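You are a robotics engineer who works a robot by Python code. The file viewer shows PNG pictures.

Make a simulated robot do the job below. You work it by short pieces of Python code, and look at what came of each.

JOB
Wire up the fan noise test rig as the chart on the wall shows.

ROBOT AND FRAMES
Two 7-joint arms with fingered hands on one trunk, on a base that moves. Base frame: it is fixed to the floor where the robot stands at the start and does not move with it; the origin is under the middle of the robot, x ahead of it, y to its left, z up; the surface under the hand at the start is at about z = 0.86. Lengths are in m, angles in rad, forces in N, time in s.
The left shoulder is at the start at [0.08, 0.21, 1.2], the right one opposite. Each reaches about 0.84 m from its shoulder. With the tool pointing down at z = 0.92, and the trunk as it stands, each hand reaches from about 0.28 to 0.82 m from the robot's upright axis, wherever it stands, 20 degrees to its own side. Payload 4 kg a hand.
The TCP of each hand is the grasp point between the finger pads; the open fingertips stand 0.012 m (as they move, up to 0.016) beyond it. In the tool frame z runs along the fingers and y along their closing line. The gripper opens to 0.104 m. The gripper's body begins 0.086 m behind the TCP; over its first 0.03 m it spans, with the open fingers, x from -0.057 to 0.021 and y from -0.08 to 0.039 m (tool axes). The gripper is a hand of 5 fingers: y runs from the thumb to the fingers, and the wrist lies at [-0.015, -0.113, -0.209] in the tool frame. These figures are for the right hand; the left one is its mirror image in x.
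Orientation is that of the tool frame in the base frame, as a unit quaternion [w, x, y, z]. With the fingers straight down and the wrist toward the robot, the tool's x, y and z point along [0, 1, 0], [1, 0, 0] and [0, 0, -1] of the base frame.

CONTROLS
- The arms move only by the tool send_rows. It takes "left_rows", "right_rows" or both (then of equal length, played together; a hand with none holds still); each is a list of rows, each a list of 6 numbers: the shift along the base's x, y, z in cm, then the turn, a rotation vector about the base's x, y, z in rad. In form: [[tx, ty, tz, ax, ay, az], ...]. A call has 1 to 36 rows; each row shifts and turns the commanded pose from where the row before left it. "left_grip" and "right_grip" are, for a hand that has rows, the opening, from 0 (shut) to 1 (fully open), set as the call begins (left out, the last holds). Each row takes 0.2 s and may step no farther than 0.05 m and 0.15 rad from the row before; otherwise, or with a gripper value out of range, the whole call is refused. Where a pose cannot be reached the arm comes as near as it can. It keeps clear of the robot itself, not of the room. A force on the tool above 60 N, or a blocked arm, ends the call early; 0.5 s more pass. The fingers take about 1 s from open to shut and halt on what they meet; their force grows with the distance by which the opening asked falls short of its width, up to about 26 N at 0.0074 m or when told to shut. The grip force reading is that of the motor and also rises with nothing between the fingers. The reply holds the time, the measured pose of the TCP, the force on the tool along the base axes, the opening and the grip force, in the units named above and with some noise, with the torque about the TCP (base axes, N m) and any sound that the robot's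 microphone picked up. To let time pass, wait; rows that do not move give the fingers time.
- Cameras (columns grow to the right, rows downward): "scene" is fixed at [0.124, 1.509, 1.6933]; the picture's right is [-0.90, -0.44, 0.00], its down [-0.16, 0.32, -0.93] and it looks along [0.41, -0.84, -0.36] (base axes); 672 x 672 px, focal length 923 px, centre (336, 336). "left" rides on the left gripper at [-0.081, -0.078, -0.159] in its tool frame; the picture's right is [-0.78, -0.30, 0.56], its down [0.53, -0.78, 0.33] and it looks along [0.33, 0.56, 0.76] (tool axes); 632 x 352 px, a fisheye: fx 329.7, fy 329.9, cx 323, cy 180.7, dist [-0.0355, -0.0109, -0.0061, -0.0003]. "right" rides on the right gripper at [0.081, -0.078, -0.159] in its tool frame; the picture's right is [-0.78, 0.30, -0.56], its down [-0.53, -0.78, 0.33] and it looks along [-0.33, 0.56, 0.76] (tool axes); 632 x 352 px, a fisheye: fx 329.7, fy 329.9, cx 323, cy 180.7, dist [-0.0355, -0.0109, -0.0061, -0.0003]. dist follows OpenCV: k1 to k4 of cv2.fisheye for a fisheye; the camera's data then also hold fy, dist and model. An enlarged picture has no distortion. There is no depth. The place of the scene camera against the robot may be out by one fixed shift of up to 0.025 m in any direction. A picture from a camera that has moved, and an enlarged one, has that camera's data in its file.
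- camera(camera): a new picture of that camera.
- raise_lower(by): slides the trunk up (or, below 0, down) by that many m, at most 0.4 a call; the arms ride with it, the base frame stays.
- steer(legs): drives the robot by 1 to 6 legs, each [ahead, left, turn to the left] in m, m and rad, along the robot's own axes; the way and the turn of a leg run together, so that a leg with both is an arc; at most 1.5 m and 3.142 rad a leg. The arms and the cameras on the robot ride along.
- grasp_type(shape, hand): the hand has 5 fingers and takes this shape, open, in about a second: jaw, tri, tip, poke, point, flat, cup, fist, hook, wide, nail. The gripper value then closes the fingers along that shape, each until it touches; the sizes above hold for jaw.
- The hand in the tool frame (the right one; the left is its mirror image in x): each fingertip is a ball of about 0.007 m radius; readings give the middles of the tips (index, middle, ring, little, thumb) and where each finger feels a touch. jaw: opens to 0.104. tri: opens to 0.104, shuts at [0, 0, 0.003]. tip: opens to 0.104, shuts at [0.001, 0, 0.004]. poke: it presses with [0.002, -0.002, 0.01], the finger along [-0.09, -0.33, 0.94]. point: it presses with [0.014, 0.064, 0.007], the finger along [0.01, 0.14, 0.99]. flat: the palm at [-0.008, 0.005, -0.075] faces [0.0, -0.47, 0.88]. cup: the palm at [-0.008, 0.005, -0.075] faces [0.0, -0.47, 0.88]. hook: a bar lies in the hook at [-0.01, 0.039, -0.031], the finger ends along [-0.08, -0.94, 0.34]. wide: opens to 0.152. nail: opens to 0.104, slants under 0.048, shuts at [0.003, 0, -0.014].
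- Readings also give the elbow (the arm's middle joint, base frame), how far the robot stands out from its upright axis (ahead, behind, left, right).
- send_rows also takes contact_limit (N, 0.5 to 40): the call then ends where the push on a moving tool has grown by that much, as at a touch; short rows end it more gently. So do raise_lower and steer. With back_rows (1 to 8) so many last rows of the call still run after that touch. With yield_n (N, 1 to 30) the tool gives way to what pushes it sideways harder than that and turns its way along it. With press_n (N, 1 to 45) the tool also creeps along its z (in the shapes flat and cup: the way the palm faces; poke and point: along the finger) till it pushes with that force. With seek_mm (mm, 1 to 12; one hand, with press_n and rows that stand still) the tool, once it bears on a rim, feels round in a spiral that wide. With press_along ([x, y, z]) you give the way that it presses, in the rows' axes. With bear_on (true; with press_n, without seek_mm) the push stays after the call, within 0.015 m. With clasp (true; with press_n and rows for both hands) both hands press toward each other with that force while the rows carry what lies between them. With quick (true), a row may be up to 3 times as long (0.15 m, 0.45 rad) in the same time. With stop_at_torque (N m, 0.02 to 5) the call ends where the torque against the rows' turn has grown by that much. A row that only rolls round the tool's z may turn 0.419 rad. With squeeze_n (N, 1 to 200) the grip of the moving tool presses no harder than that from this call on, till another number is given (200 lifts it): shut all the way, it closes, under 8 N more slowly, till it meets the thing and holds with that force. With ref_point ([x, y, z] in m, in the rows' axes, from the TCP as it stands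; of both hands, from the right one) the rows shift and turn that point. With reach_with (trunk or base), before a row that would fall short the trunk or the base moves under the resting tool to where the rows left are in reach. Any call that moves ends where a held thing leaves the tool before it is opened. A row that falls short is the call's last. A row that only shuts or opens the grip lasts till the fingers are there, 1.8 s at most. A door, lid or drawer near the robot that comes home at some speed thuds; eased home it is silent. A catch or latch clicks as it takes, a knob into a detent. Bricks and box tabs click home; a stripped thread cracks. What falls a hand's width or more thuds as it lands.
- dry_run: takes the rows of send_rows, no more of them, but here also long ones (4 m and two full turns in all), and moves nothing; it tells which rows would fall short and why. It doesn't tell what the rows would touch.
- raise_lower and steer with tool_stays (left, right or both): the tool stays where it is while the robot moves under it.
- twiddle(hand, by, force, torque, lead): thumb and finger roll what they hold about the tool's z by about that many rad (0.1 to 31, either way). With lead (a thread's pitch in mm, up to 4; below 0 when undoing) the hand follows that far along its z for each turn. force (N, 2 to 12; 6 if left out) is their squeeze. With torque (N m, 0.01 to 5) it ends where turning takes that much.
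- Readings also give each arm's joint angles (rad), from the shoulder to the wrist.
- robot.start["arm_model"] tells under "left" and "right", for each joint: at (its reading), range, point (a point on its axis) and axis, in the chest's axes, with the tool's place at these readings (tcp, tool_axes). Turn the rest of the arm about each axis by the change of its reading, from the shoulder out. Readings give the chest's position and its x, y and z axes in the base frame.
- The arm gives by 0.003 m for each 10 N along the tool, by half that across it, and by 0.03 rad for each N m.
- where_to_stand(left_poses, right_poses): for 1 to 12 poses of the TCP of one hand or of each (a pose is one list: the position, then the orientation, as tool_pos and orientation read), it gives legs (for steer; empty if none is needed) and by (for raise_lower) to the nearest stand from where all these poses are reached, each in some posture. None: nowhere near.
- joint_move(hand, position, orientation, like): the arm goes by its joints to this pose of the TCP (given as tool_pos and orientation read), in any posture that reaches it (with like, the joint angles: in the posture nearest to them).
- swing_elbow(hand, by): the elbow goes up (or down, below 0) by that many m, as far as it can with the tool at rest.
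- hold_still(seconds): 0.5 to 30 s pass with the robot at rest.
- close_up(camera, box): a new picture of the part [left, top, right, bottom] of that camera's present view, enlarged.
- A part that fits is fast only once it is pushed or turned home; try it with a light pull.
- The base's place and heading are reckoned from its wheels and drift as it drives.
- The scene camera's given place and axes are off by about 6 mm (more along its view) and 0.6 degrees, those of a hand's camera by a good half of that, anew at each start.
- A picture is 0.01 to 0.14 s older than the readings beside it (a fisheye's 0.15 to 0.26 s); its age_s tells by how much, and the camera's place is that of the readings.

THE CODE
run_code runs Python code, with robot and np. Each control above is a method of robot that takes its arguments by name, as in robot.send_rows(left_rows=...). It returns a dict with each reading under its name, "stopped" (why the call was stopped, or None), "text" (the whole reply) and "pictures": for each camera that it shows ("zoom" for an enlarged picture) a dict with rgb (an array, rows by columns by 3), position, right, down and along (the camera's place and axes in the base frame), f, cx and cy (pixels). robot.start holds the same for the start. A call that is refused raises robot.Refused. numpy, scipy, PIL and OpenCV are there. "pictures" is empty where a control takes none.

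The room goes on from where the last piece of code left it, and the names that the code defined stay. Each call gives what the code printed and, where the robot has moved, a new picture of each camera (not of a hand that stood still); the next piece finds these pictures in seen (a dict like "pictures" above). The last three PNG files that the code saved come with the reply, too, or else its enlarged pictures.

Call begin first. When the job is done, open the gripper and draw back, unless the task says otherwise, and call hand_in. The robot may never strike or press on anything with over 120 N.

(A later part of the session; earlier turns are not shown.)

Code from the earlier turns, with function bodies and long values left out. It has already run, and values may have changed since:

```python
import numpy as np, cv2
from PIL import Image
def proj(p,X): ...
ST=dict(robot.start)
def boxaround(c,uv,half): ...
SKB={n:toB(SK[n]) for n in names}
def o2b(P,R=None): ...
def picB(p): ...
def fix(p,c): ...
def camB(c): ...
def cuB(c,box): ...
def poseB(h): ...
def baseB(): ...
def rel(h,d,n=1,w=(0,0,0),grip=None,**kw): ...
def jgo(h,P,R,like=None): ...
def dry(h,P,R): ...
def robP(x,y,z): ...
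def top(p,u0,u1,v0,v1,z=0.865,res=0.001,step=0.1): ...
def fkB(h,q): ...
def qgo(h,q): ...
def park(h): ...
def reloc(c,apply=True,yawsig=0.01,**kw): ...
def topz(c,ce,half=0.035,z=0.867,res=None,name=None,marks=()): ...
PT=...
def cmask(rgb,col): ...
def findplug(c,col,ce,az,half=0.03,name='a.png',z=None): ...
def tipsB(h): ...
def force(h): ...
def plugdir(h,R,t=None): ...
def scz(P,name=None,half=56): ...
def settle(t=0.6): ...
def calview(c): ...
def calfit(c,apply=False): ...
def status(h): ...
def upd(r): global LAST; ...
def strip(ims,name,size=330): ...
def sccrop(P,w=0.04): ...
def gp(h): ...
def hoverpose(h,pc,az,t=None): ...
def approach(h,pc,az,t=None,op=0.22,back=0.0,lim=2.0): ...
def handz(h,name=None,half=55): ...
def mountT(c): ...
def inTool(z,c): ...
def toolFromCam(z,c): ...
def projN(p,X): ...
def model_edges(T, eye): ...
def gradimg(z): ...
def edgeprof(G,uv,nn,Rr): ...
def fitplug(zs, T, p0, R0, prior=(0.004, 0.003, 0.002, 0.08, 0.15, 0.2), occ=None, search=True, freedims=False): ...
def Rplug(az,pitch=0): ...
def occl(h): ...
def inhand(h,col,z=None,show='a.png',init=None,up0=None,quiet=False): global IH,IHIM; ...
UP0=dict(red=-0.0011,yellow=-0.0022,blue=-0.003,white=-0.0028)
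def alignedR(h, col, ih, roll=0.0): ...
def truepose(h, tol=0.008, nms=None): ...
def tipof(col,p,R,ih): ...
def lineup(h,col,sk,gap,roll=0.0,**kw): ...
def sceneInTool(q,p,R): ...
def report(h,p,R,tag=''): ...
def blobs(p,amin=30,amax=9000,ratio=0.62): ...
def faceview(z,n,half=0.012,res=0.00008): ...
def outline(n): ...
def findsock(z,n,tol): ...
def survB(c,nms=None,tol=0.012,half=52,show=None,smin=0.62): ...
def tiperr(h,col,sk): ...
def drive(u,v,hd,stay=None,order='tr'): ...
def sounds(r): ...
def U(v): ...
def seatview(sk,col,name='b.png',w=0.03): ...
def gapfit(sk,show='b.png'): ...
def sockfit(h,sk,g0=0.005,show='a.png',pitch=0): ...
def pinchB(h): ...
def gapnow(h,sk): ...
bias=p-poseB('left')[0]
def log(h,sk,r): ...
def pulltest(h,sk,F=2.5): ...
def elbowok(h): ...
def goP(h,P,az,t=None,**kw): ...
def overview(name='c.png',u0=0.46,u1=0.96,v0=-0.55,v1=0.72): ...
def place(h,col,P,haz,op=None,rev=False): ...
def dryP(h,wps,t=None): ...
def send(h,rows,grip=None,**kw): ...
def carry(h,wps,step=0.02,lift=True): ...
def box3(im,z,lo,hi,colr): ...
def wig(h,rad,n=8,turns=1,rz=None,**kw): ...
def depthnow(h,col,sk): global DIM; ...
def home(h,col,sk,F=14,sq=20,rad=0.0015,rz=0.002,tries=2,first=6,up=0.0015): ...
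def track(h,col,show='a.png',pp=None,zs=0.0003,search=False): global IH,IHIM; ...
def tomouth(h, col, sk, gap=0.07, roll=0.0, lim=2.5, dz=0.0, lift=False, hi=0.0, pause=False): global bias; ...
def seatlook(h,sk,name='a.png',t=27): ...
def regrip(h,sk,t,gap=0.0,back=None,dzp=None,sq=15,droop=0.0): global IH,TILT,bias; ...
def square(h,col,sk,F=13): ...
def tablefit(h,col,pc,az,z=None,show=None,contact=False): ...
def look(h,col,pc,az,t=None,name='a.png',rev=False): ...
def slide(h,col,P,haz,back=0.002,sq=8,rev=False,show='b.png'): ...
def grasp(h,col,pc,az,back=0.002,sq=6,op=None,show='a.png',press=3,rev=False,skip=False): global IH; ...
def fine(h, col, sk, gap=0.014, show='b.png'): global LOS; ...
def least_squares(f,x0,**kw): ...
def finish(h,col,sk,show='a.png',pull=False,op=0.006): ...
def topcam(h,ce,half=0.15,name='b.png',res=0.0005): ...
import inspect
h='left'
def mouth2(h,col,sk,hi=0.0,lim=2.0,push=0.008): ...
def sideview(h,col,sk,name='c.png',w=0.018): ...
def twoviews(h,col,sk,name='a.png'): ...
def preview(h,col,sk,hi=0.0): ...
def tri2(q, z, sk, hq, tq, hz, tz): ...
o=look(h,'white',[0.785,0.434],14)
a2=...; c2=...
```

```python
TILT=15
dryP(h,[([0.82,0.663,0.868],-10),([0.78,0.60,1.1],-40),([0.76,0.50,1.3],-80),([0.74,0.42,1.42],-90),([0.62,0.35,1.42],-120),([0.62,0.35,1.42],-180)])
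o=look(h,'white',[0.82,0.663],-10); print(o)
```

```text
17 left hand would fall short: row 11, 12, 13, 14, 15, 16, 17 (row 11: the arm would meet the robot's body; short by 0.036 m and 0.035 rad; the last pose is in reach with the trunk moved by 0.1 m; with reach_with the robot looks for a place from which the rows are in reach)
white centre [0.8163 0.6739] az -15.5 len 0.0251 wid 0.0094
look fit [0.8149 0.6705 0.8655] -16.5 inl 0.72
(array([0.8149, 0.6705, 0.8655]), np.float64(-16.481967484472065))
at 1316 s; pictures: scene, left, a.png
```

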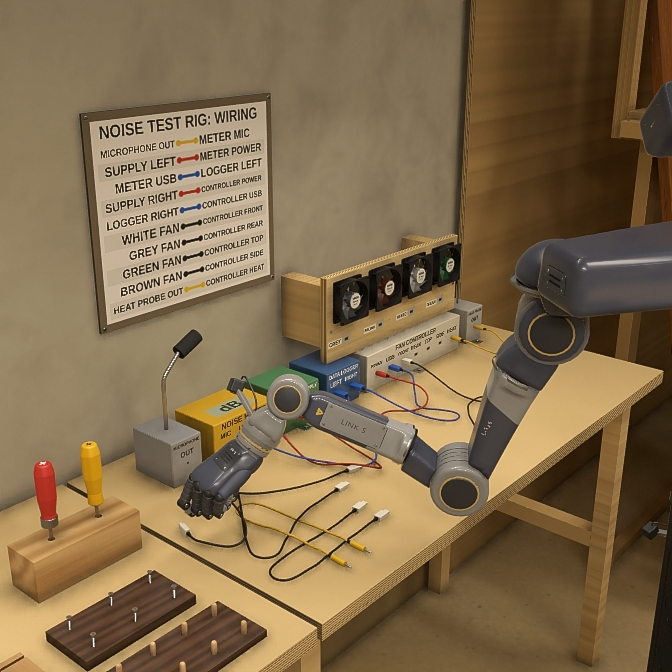

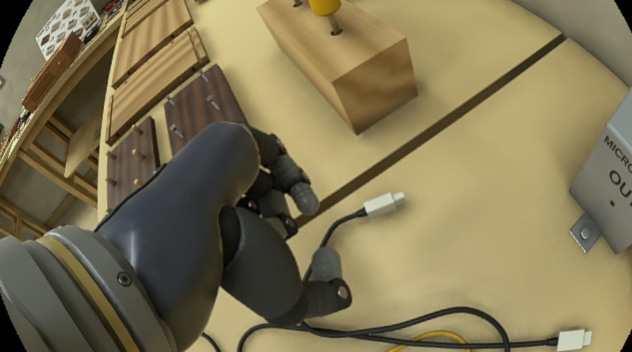

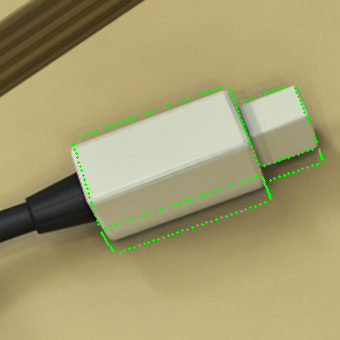

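```python
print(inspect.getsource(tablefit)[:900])
PT['whiteS']=dict(PT['white'],w=0.009,h=0.0138,pw=0.005,ph=0.0098); UP0['whiteS']=-0.0005
c2,a2,_=tablefit(h,'whiteS',o[0]+[-0.0005,-0.001,0],o[1],show='a.png')
pc,az=grasp(h,'whiteS',c2,a2,back=0.003,sq=14,show='b.png')
```

```text
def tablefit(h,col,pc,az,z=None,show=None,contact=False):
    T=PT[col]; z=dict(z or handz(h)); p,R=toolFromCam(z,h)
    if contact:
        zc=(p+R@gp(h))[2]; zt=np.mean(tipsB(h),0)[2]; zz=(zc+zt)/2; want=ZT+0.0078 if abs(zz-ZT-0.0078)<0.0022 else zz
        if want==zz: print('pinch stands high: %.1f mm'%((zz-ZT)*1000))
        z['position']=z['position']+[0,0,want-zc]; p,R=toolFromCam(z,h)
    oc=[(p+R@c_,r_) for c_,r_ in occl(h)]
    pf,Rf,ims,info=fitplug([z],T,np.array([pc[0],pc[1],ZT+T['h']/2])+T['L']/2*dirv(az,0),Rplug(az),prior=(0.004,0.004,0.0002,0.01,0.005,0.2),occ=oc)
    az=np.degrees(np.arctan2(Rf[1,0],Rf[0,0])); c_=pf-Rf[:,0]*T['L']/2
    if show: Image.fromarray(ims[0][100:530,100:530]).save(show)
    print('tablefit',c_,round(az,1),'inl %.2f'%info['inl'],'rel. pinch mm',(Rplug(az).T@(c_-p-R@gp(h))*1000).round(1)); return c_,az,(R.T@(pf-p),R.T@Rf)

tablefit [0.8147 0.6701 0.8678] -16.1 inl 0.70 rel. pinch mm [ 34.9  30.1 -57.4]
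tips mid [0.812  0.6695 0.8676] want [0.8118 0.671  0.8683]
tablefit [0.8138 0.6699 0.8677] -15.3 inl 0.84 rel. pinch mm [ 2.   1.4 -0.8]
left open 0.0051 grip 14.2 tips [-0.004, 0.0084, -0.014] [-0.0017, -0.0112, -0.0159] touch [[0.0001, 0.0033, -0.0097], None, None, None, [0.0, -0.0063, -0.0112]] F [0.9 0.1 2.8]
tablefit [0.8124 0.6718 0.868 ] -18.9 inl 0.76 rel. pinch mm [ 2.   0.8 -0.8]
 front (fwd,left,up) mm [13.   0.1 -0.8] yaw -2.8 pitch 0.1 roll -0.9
at 1329 s; pictures: scene, left, a.png, b.png
```

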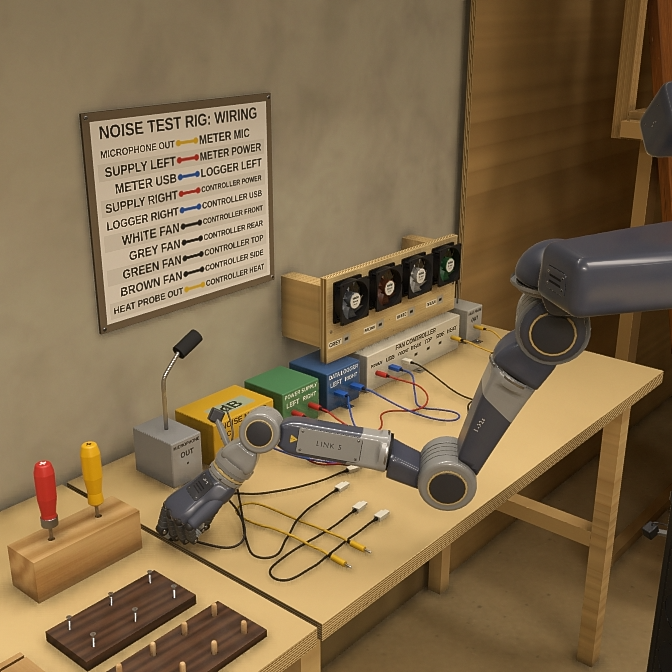

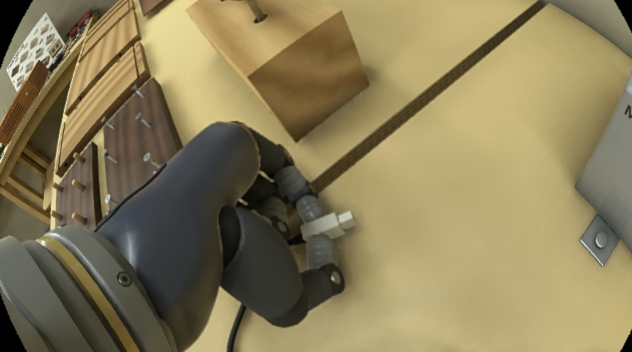

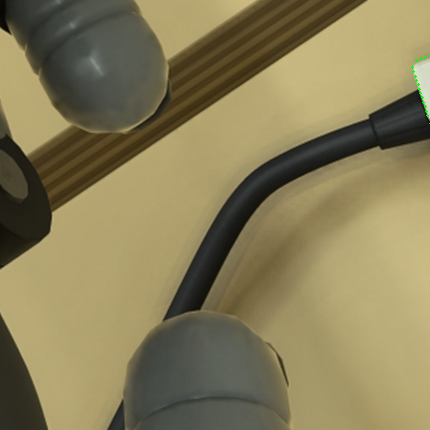

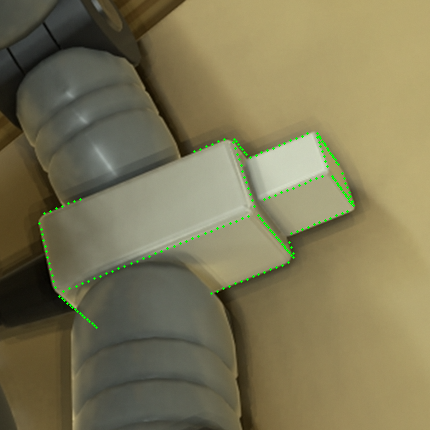

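```python
ok=carry(h,[([0.80,0.62,1.0],-25),([0.79,0.55,1.10],-50)],step=0.02)
c0=ST.get('chest_pos'); print([k for k in ST if 'chest' in k],c0)
r=upd(robot.raise_lower(by=0.18)); print(r['text'][:200]); settle(); print(pinchB(h),ST['left_opening'],force(h))
Image.fromarray(sccrop(np.array([0.76,0.42,0.90]),0.17)['rgb']).save('a.png')
```

```text
carried, opening 0.0049
['chest position', 'chest axes'] None
time_s: 1337.0
left_tool_pos: [0.8986, 0.3314, 1.2629]
left_orientation: [0.111, 0.528, 0.839, -0.071]
left_contact_force: [-0.7, -0.4, 0.4]
left_moment: [-0.02, 0.01, 0.0]
left_opening: 0.0049
left_g
[0.7863 0.5495 1.2789] 0.0049 [ 0.268  -0.2412  0.2   ]
at 1338 s; pictures: scene, right, left, a.png
```

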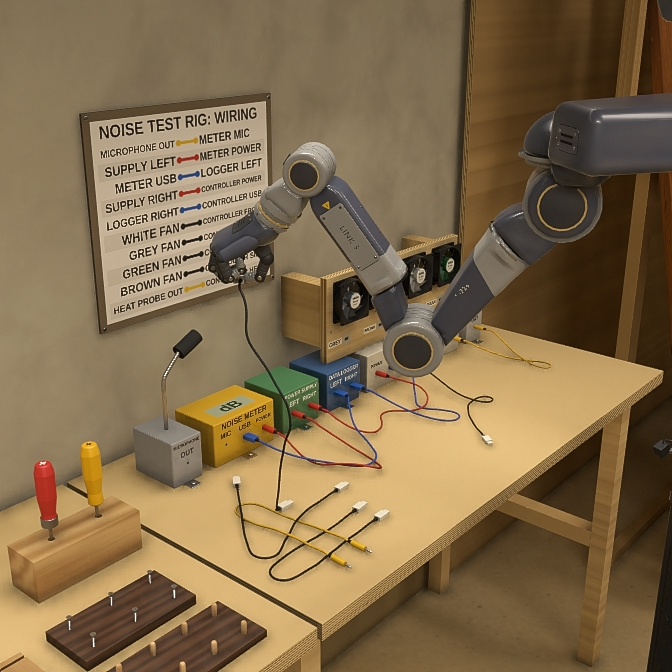

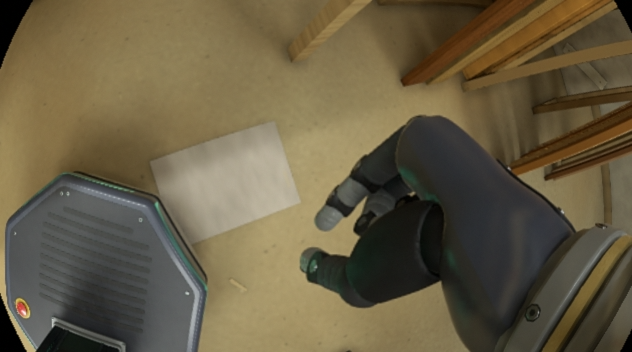

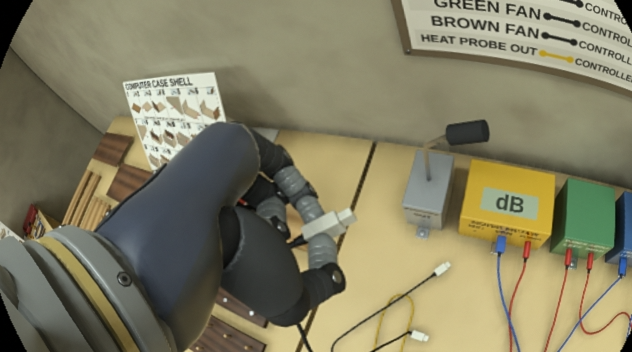

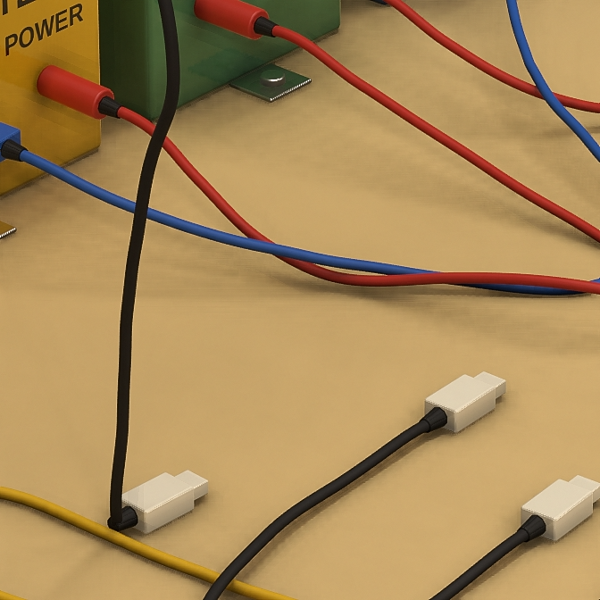

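```python
print(ST['chest position'])
dryP(h,[([0.76,0.51,1.33],-60),([0.76,0.51,1.40],-60),([0.64,0.40,1.40],-90),([0.64,0.35,1.40],-180),([0.78,0.30,1.40],-180)])
r=goP(h,[0.76,0.51,1.33],-60,step=0.012); r=goP(h,[0.76,0.51,1.39],-60,step=0.012); settle(1.0); print(ST['left_opening'])
Image.fromarray(sccrop(np.array([0.76,0.50,0.91]),0.08)['rgb']).save('a.png')
```

```text
[0.2129, 0.1736, 1.4361]
12 every row is in reach
0.0043
at 1342 s; pictures: scene, left, a.png
```

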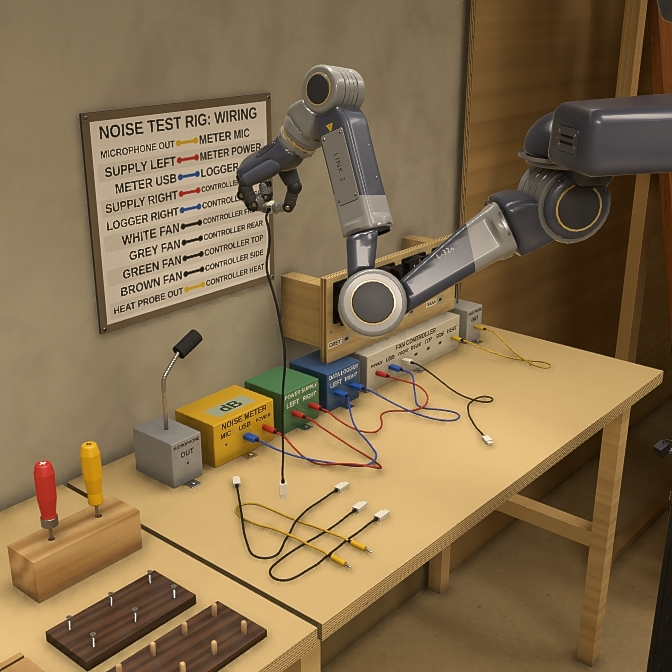

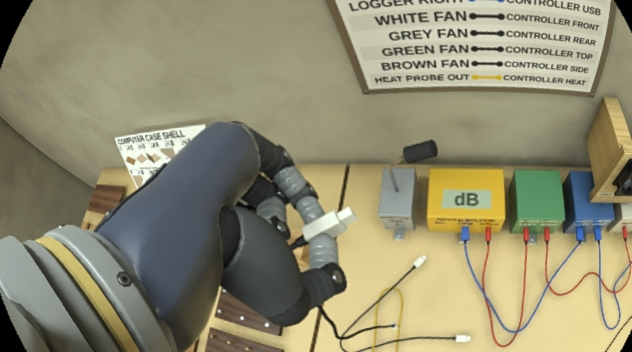

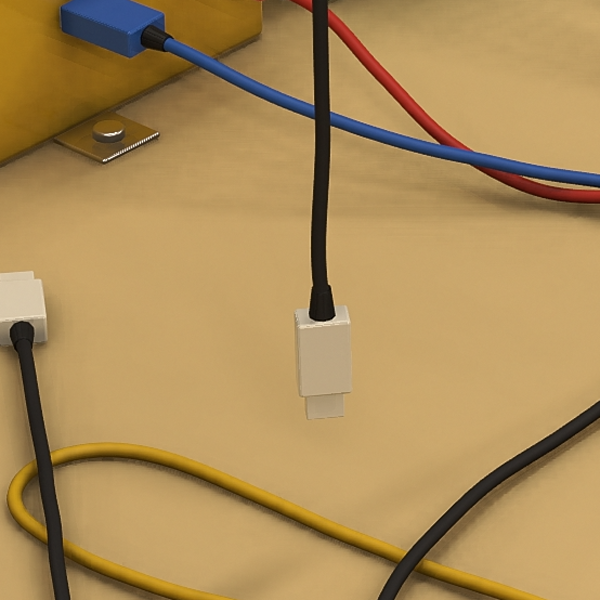

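```python
goP(h,[0.66,0.42,1.41],-35,step=0.01,astep=0.06); settle(1.0)
drive(0.162,-0.25,-35); settle(1.5); print(pinchB(h),ST['left_opening'])
goP(h,[0.77,-0.21,1.40],-20,step=0.01,astep=0.06); settle(2.0); print(ST['left_opening'])
Image.fromarray(sccrop(np.array([0.77,-0.21,0.91]),0.08)['rgb']).save('a.png')
```

```text
base [  0.1645  -0.2465 -35.1756] None
[ 0.6578 -0.0463  1.4123] 0.0041
go: off by [-0.0996  0.1507  0.0112] 0.244
0.0041
at 1357 s; pictures: scene, right, left, a.png
```

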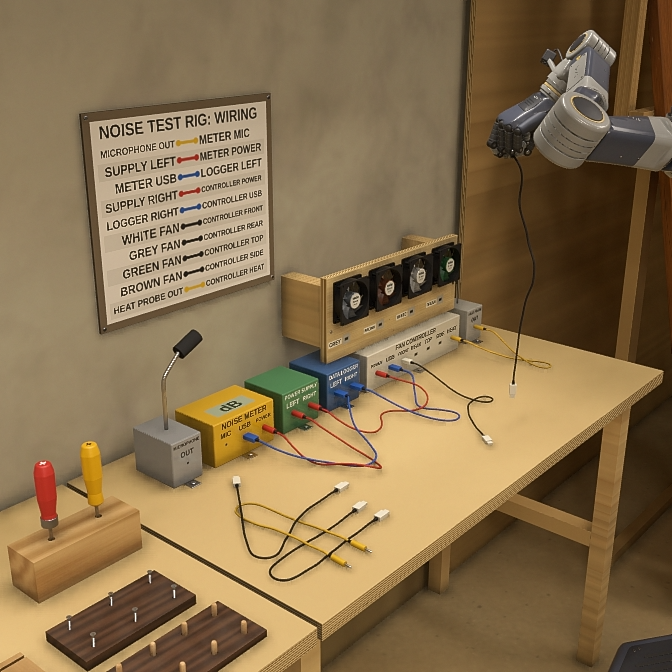

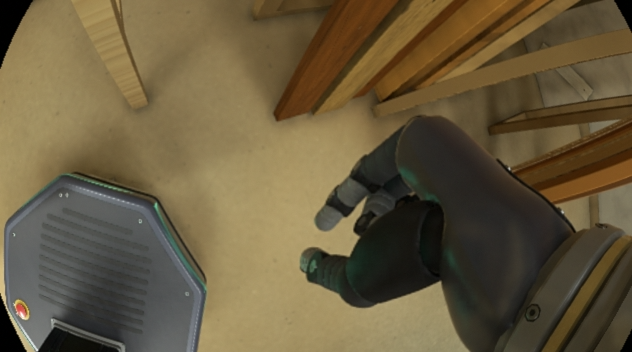

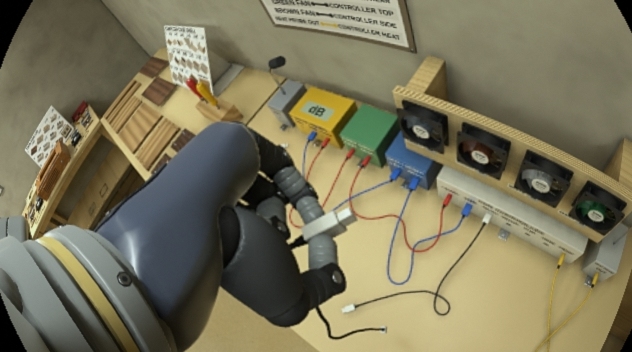

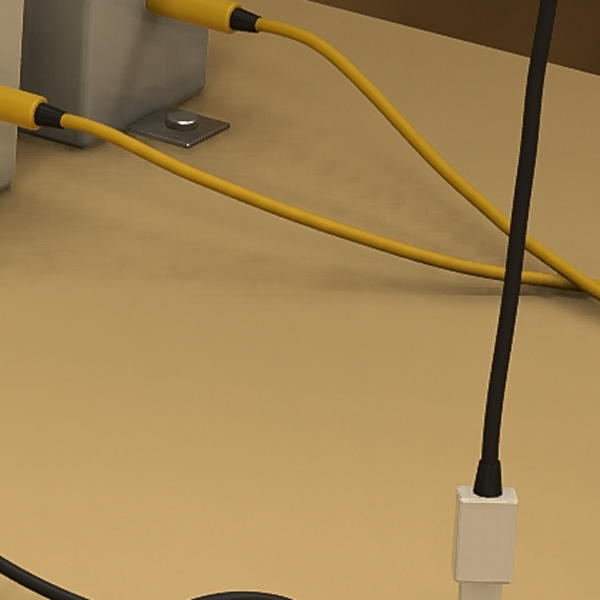

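```python
print(ST['text'][:1500]); print(pinchB(h), elbowok(h))
dryP(h,[([0.77,-0.21,1.40],-20)]); dryP(h,[([0.77,-0.21,1.40],-60)]); dryP(h,[([0.77,-0.06,1.40],-35)]); dryP(h,[([0.77,-0.06,1.36],-35),([0.77,-0.21,1.38],-35)])
```

```text
time_s: 1357.0
left_tool_pos: [0.6335, -0.2292, 1.3965]
left_orientation: [0.121, 0.406, 0.904, -0.051]
left_contact_force: [0.0, 0.0, -0.3]
left_mean force: [0.03, -0.1, -0.48]
left_moment: [0.0, -0.03, 0.0]
left_opening: 0.0041
left_grip_force: 6.1
left_shape: nail
left_fingertips: [[-0.0038, 0.0079, -0.015], [0.0086, -0.0025, -0.0581], [0.024, -0.0042, -0.0651], [0.0369, -0.0048, -0.0718], [-0.0029, -0.0127, -0.0146]]
left_touch: [[-0.0029, 0.0033, -0.012], -, -, -, [-0.0018, -0.0053, -0.0123]]
left_joint angles: [1.74, 1.796, -0.995, 2.094, 1.344, -1.976, 1.908]
left_elbow: [0.4831, 0.0255, 1.4929]
right_tool_pos: [0.0958, -0.6615, 0.6986]
right_orientation: [-0.189, 0.961, 0.199, -0.04]
right_contact_force: [-0.7, 0.3, 0.1]
right_mean force: [-0.09, 0.0, -0.08]
right_moment: [0.01, -0.02, 0.01]
right_opening: 0.0148
right_grip_force: 0.2
right_shape: tip
right_fingertips: [[0.0005, 0.0123, 0.0034], [-0.0093, -0.0037, -0.0465], [-0.0244, -0.0075, -0.0549], [-0.0366, -0.0082, -0.0619], [0.0003, -0.0132, 0.0032]]
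right_joint angles: [-0.339, -0.059, 0.464, 0.815, -0.061, -0.52, 0.227]
right_elbow: [-0.0392, -0.4562, 1.1374]
trunk travel left (down, up): [-0.81, 0.03]
robot x, y, heading: [0.0963, -0.285, -0.864]
stands out: [0.355, 0.272, 0.557, 0.323]
chest position: [0.0814, -0.2843, 1.4376]
chest axes: [[0.651, -0.7591, 0.008], [0.759, 0.651, 0.0082], [-0.0114, 0.0007, 0.9999]]
[ 0.6703 -0.0591  1.4115] [0.4624 0.15   1.4929]
2 left hand would fall short: row 1, 2 (row 1: the arm would meet the robot's body; short by 0.086 m and 0.122 rad; another posture of the arm reaches the last pose; with reach_with the robot looks for a place from which the rows are in reach)
2 every row is in reach
1 every row is in reach
3 left hand would fall short: row 3 (row 3: the arm would meet the robot's body; short by 0.008 m and 0.0 rad; another posture of the arm reaches the last pose; with reach_with the robot looks for a place from which the rows are in reach)
at 1357 s; pictures: scene
```

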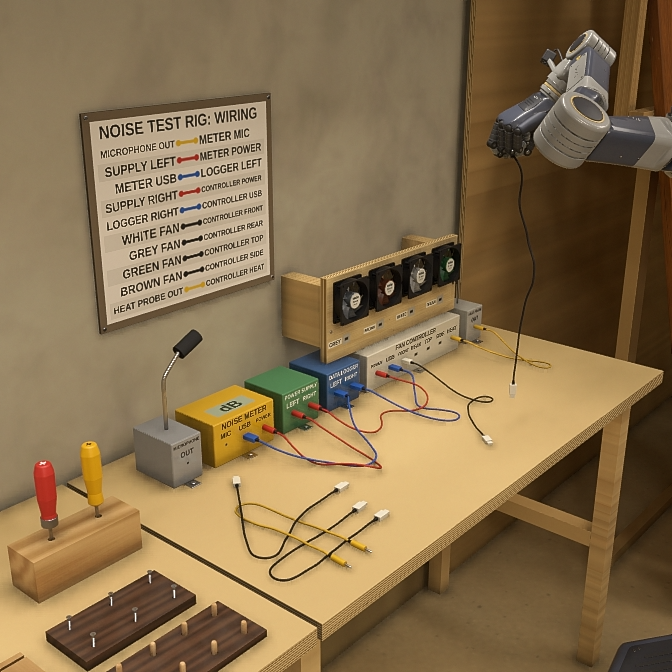

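```python
rel(h,[0,0,0],n=3,grip=0.0,squeeze_n=14)
goP(h,[0.74,-0.08,1.41],-50,step=0.01,astep=0.06); goP(h,[0.79,-0.22,1.385],-60,step=0.01,astep=0.06); settle(2.0); print(ST['left_opening'],pinchB(h))
q=sccrop(np.array([0.785,-0.21,0.90]),0.06); L=camB(h); z=cuB(h,boxaround(h,proj(L,[0.785,-0.21,0.90]),26)); strip([q,z],'a.png',600)
print(z['right'],z['down'])
```

```text
0.0041 [ 0.7901 -0.2179  1.3859]
[ 0.1822 -0.9258 -0.331 ] [-0.8883 -0.0106 -0.4591]
at 1366 s; pictures: scene, left, a.png
```

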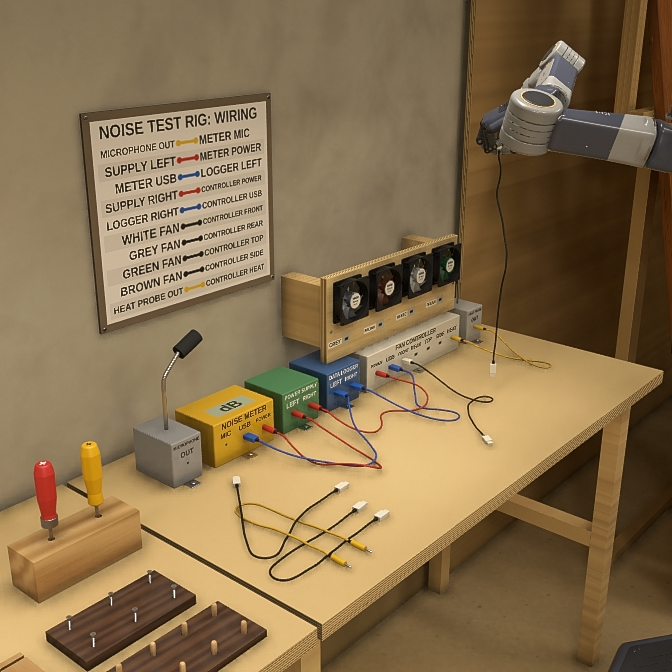

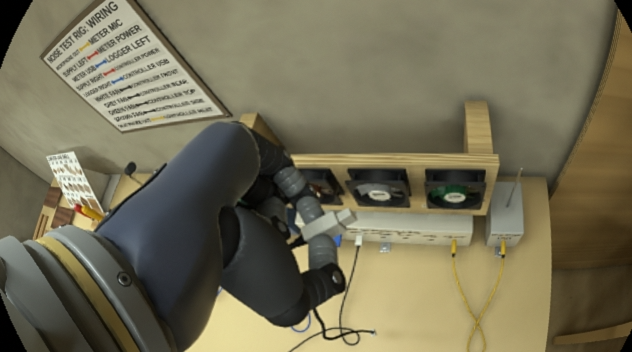

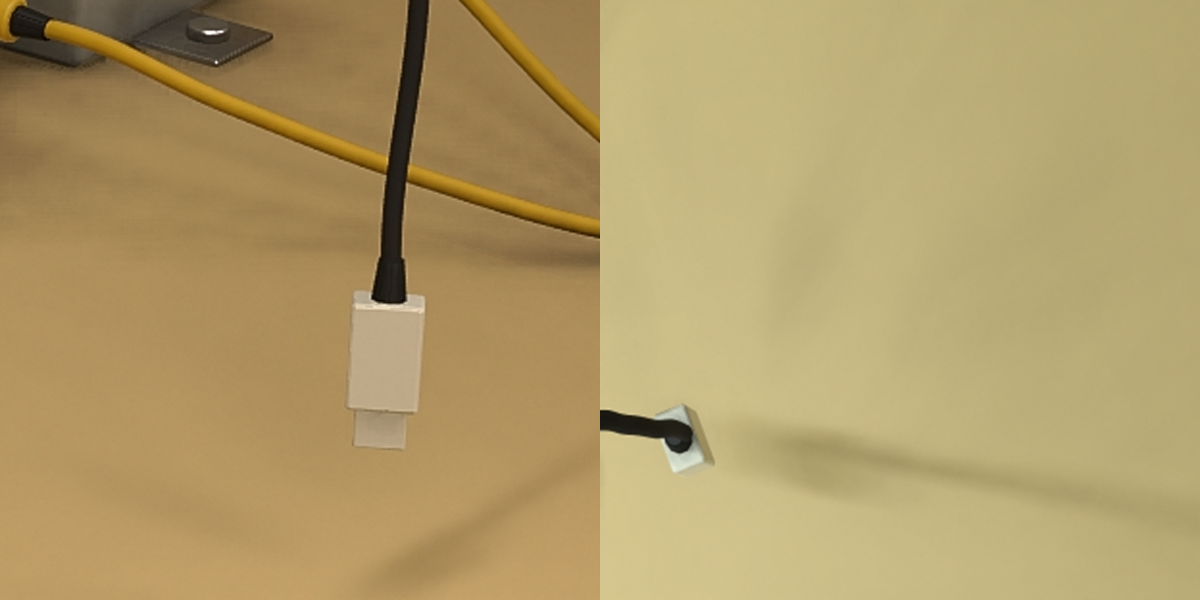

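```python
dryP(h,[([0.815,-0.275,1.375],-60),([0.815,-0.275,1.355],-60),([0.775,-0.205,1.29],-60),([0.70,-0.08,1.25],-60)])
goP(h,[0.815,-0.275,1.375],-60,step=0.008); settle(2.0)
goP(h,[0.812,-0.27,1.358],-60,step=0.005); goP(h,[0.775,-0.205,1.30],-60,step=0.008); settle(0.5)
Image.fromarray(sccrop(np.array([0.785,-0.23,0.88]),0.07)['rgb']).save('a.png')
```

```text
5 every row is in reach
at 1376 s; pictures: scene, left, a.png
```

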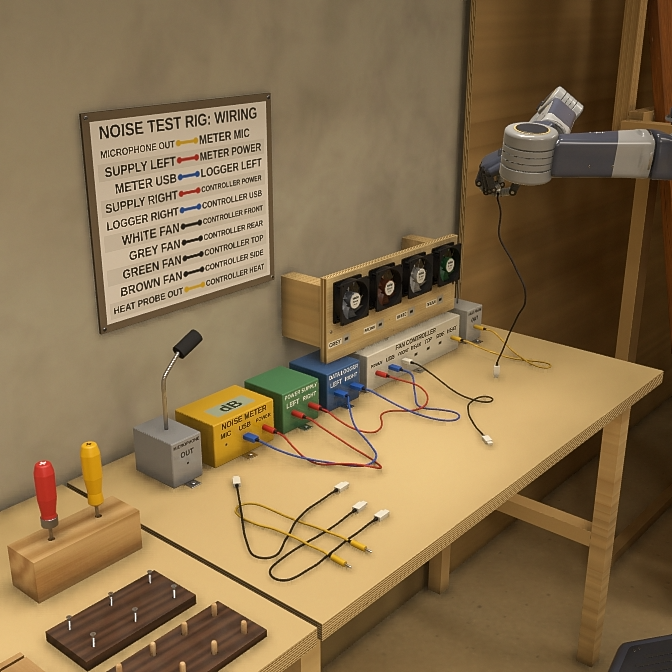

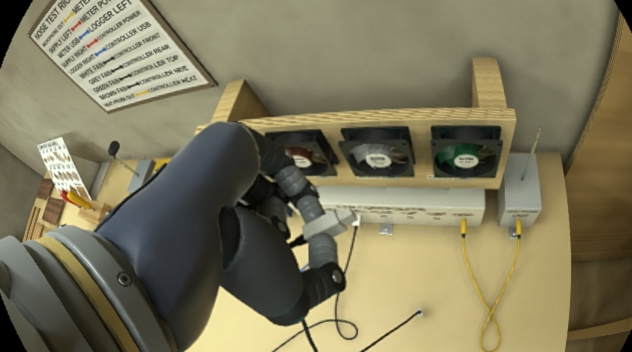

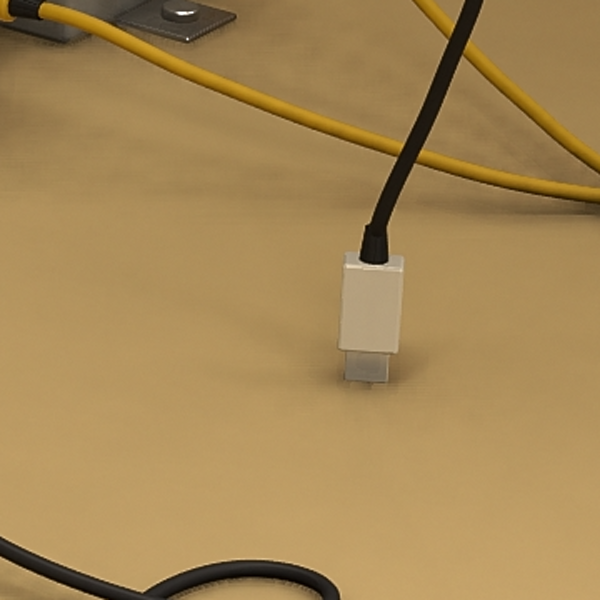

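```python
goP(h,[0.73,-0.10,1.27],-60,step=0.01); settle(0.5)
Image.fromarray(sccrop(np.array([0.785,-0.23,0.88]),0.07)['rgb']).save('a.png')
```

```text
go: off by [-0.0034 -0.0007 -0.0023] 0.005
at 1380 s; pictures: scene, left, a.png
```

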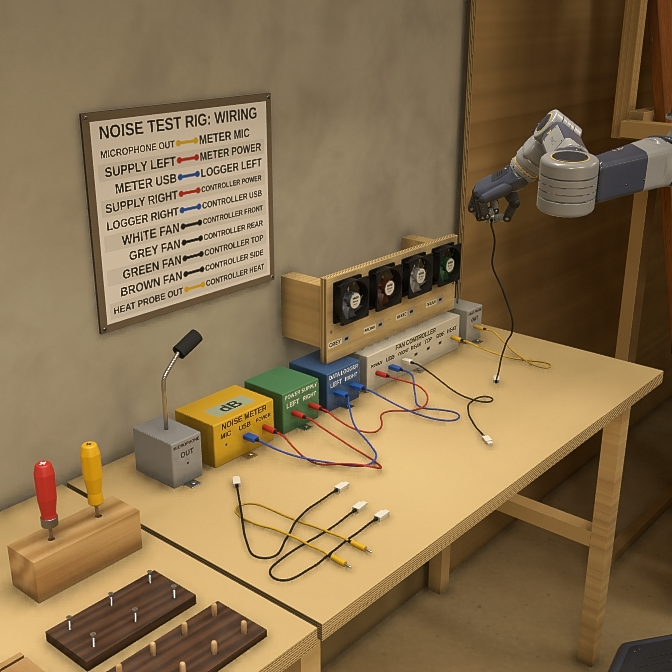

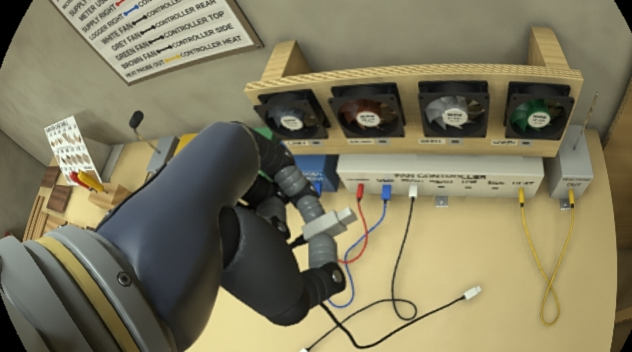

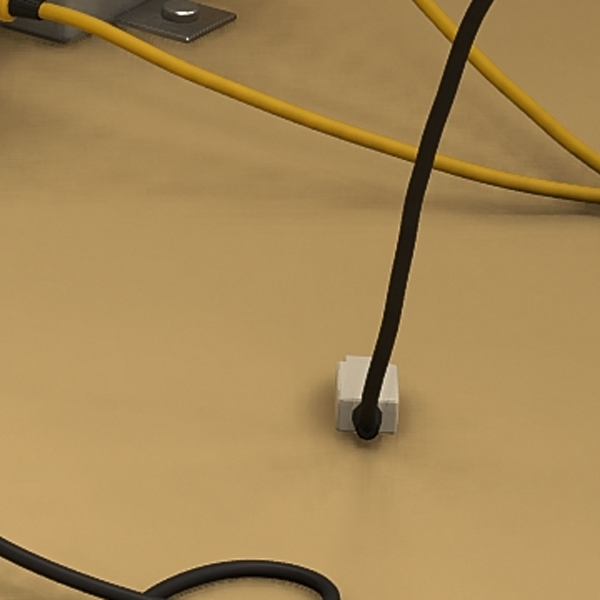

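```python
dryP(h,[([0.70,0.02,1.18],-30),([0.67,0.12,1.02],10)])
goP(h,[0.70,0.02,1.18],-30,step=0.015); goP(h,[0.67,0.12,1.02],10,step=0.015); print(elbowok(h))
r=upd(robot.raise_lower(by=-0.175,tool_stays='left')); print(r['stopped'],ST['chest position'],pinchB(h),elbowok(h),ST['left_opening'])
dryP(h,[([0.66,0.16,0.92],50),([0.66,0.17,0.87],60)]); print(ST['left_joint angles'])
```

```text
5 every row is in reach
[ 0.356  -0.0933  1.1342]
None [0.0823, -0.2836, 1.2615] [0.6704 0.1212 1.0179] [ 0.4216 -0.0209  0.9848] 0.0038
4 every row is in reach
[1.475, 0.469, -0.565, 1.902, -0.389, -1.955, 1.309]
at 1390 s; pictures: scene, right, left
```

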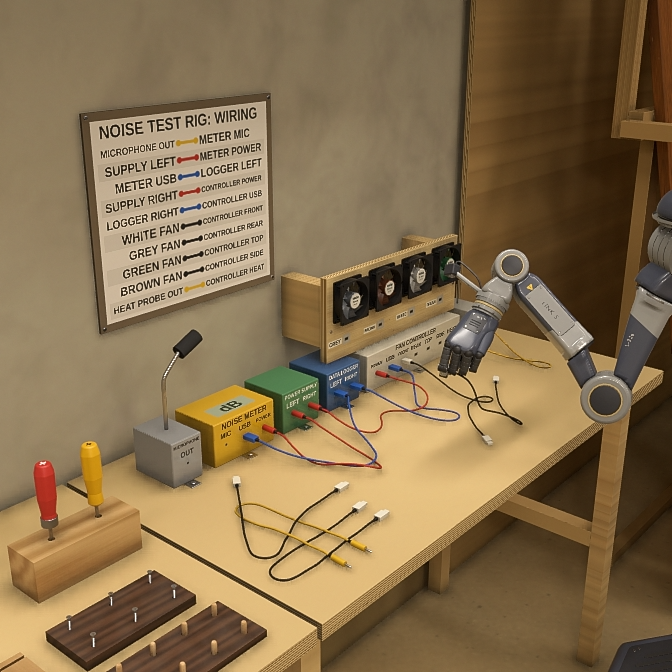

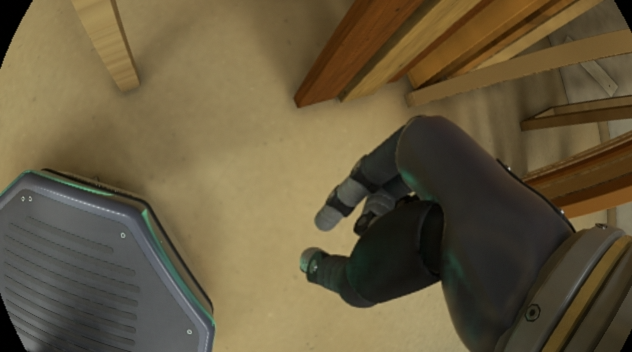

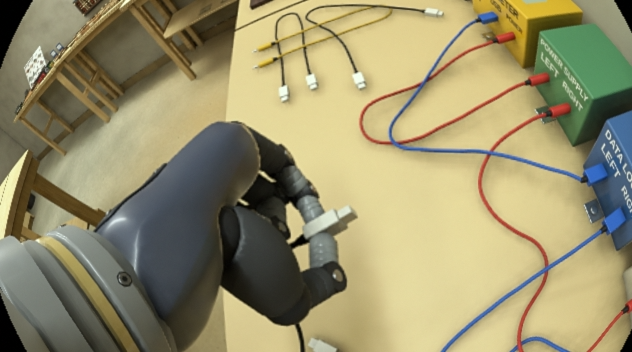

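```python
goP(h,[0.66,0.15,0.93],45,step=0.015); print(elbowok(h))
c2,a2=place(h,'whiteS',[0.665,0.175],60,op=0.026/0.104); rel(h,[0,0,0.015],n=2); settle(0.5)
c2,a2,_=tablefit(h,'whiteS',c2,a2,show='a.png'); overview('c.png')
```

```text
[ 0.4362 -0.0352  0.9829]
tablefit [0.6627 0.181  0.868 ] 52.4 inl 0.69 rel. pinch mm [ 2.   5.4 -1.4]
tablefit [0.6643 0.1816 0.8677] 52.3 inl 0.73 rel. pinch mm [  3.3   3.6 -16.8]
at 1399 s; pictures: scene, left, a.png, c.png
```

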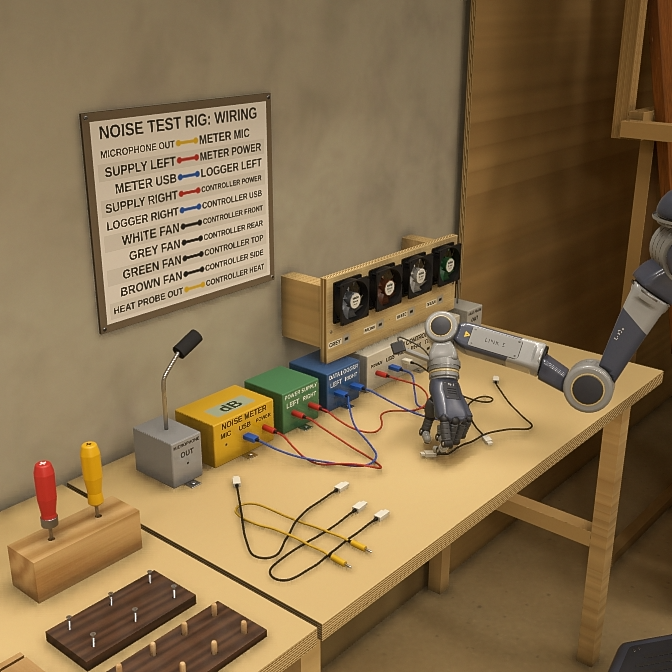

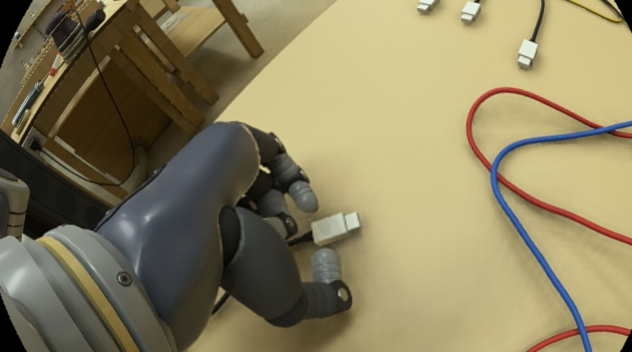

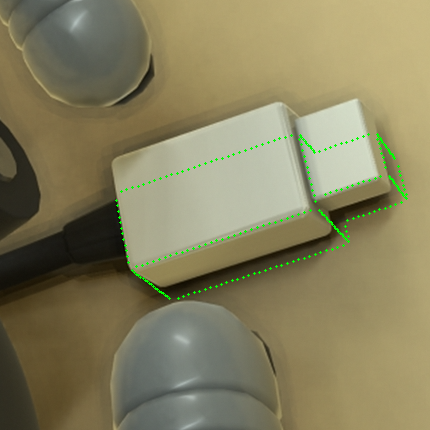

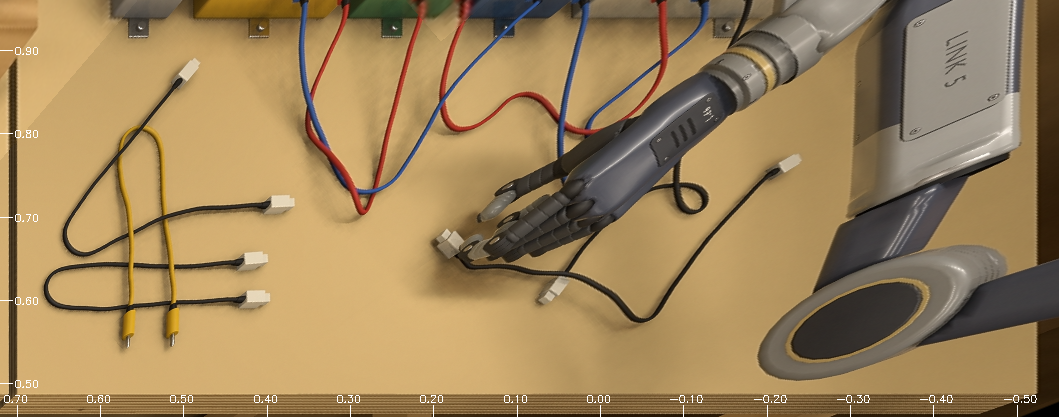

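```python
B2=(np.array([0.663,0.185,0.8655]),52)
rel(h,[0,0,0.05],n=3); TILT=27
goP(h,[0.78,-0.14,0.97],-10,t=27); settle(); reloc(h,tol=0.02); print(baseB())
o=look(h,'white',[0.765,-0.225],-45); print(o)
pc,az=grasp(h,'white',*o,back=0.003,sq=8,show='b.png')
```

```text
reloc ['cREAR', 'cTOP', 'cSIDE', 'BROWN', 'WHITE'] du,dv mm [-3.7  1.4] yaw deg 0.05 dz 1.2 maxres mm 0.24
[  0.1681  -0.2473 -35.2248]
white centre [ 0.7646 -0.2174] az -59.75 len 0.0305 wid 0.0142
look fit [ 0.7609 -0.2148  0.8654] -59.8 inl 0.85
(array([ 0.7609, -0.2148,  0.8654]), np.float64(-59.79616942892052))
tips mid [ 0.7583 -0.2125  0.8688] want [ 0.7594 -0.2122  0.8683]
tablefit [ 0.7611 -0.2155  0.8655] -60.1 inl 0.85 rel. pinch mm [ 2.6  0.  -4.9]
left open 0.0108 grip 7.9 tips [-0.0046, 0.0112, -0.0141] [-0.0031, -0.014, -0.016] touch [[-0.0012, 0.0065, -0.0097], None, None, None, [-0.0021, -0.0078, -0.0138]] F [0.1 0.8 2.8]
tablefit [ 0.7614 -0.2146  0.8656] -62.3 inl 0.77 rel. pinch mm [ 2.2  1.  -3.2]
 front (fwd,left,up) mm [13.2  0.4 -3.2] yaw -2.6 pitch -0.1 roll -0.5
at 1416 s; pictures: scene, left, a.png, b.png
```

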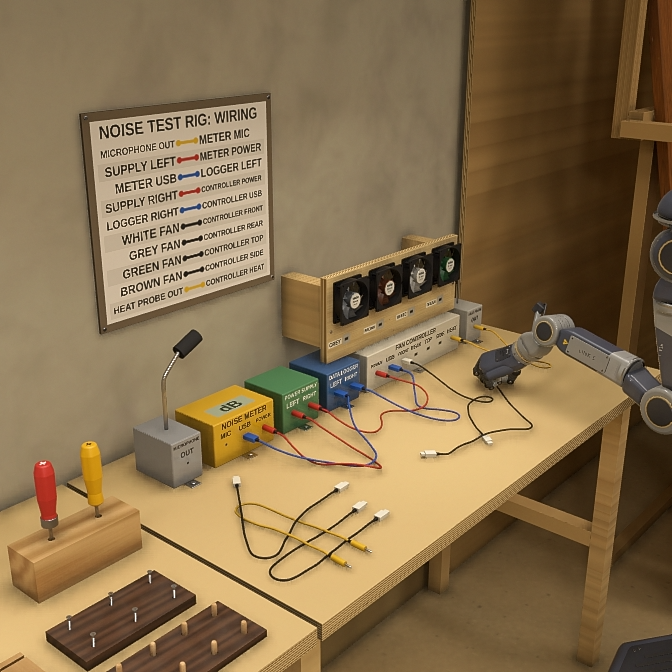

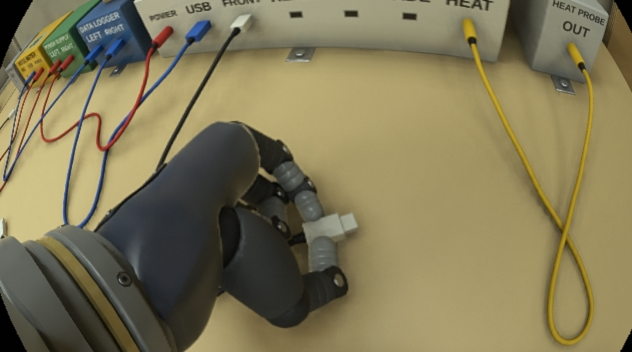

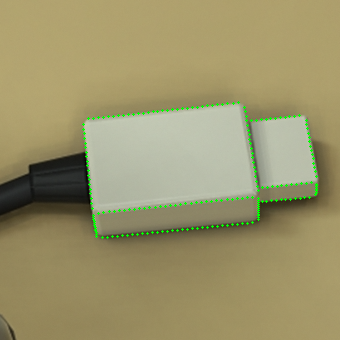

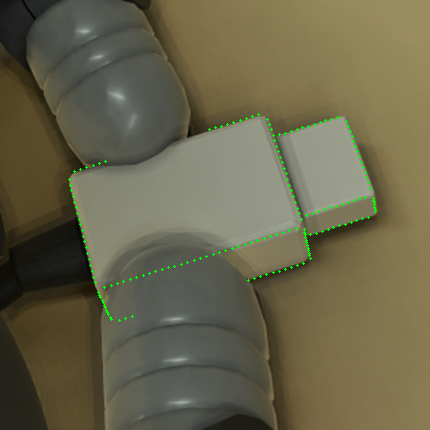

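```python
ok=carry(h,[([0.79,-0.19,0.905],-20),([0.82,-0.157,0.91],0)])
if ok: g=mouth2(h,'white','cREAR',hi=0.005)
```

```text
carried, opening 0.0099
track inl 0.79 front (fwd,left,up) mm [13.2  0.5 -3.7] yaw -1.6 pitch -1.6 roll -2.3
track inl 0.78 front (fwd,left,up) mm [13.2  0.6 -3.9] yaw -1.5 pitch -1.5 roll -2.3
truepose ['cREAR', 'cTOP', 'cSIDE', 'WHITE'] shift mm [ 0.3  2.5 -2.6] vs tcp reading [ 1.   1.5 -1.3] maxres 0.22
tip-socket mm [-68.3   2.4   3.3] axis [1.    0.003 0.005] open 0.0099
track inl 0.88 front (fwd,left,up) mm [13.1 -0.2 -4.1] yaw -2.7 pitch -1.0 roll -0.1
fine: tip-socket [-14.3  -2.6   1.7] score 0.93 socket shift [0.5 0.4 0. ]
mouth gap 8.0 (0.87) [ 0.1 -0.7 -0.1] [] 0.0099
at 1428 s; pictures: scene, left, b.png, a.png
```

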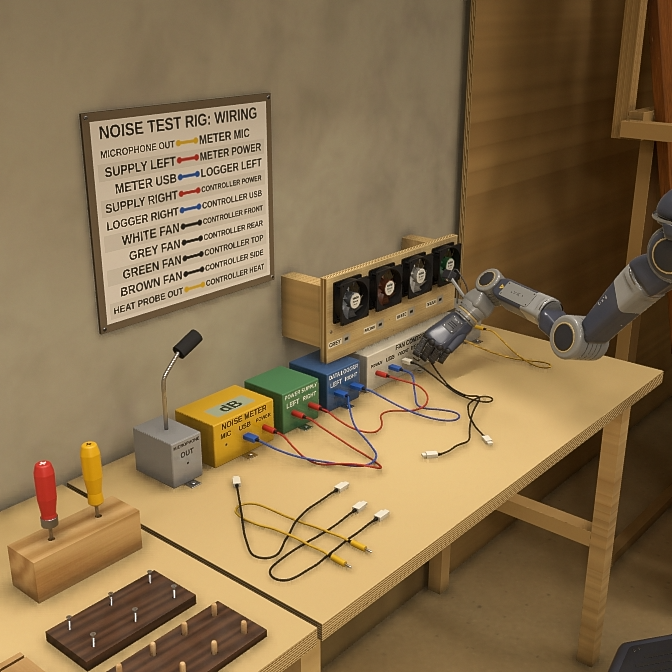

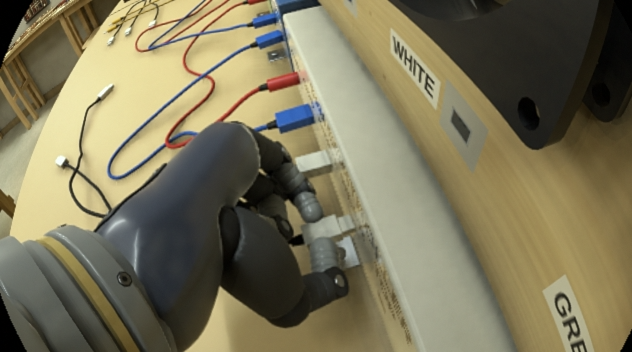

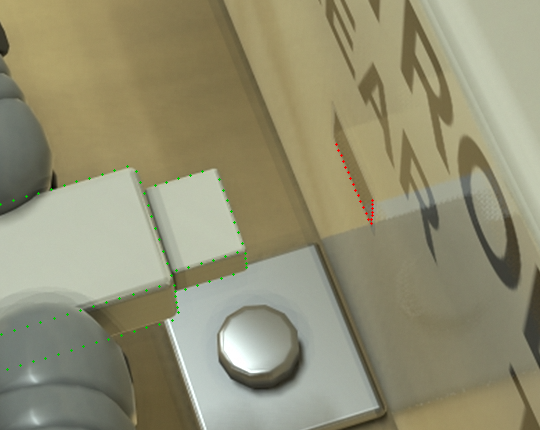

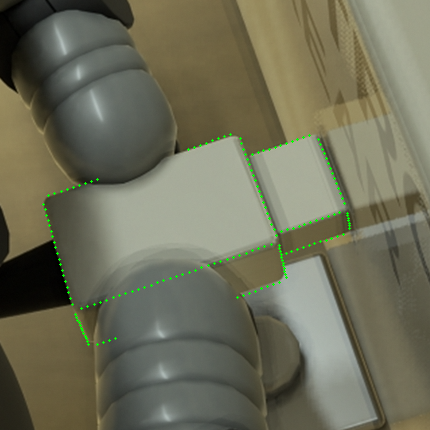

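```python
print((pinchB(h)+bias-SKB['cREAR'])*1000, bias*1000)
rel(h,[-0.005,0,0],n=2); settle(0.5); q,z=twoviews(h,'white','cREAR'); print((pinchB(h)+bias-SKB['cREAR'])*1000)
```

```text
[-18.7799   1.638    1.9273] [ 1.04    1.4554 -1.339 ]
[-23.8507   1.8181   0.4359]
at 1429 s; pictures: scene, left, a.png
```

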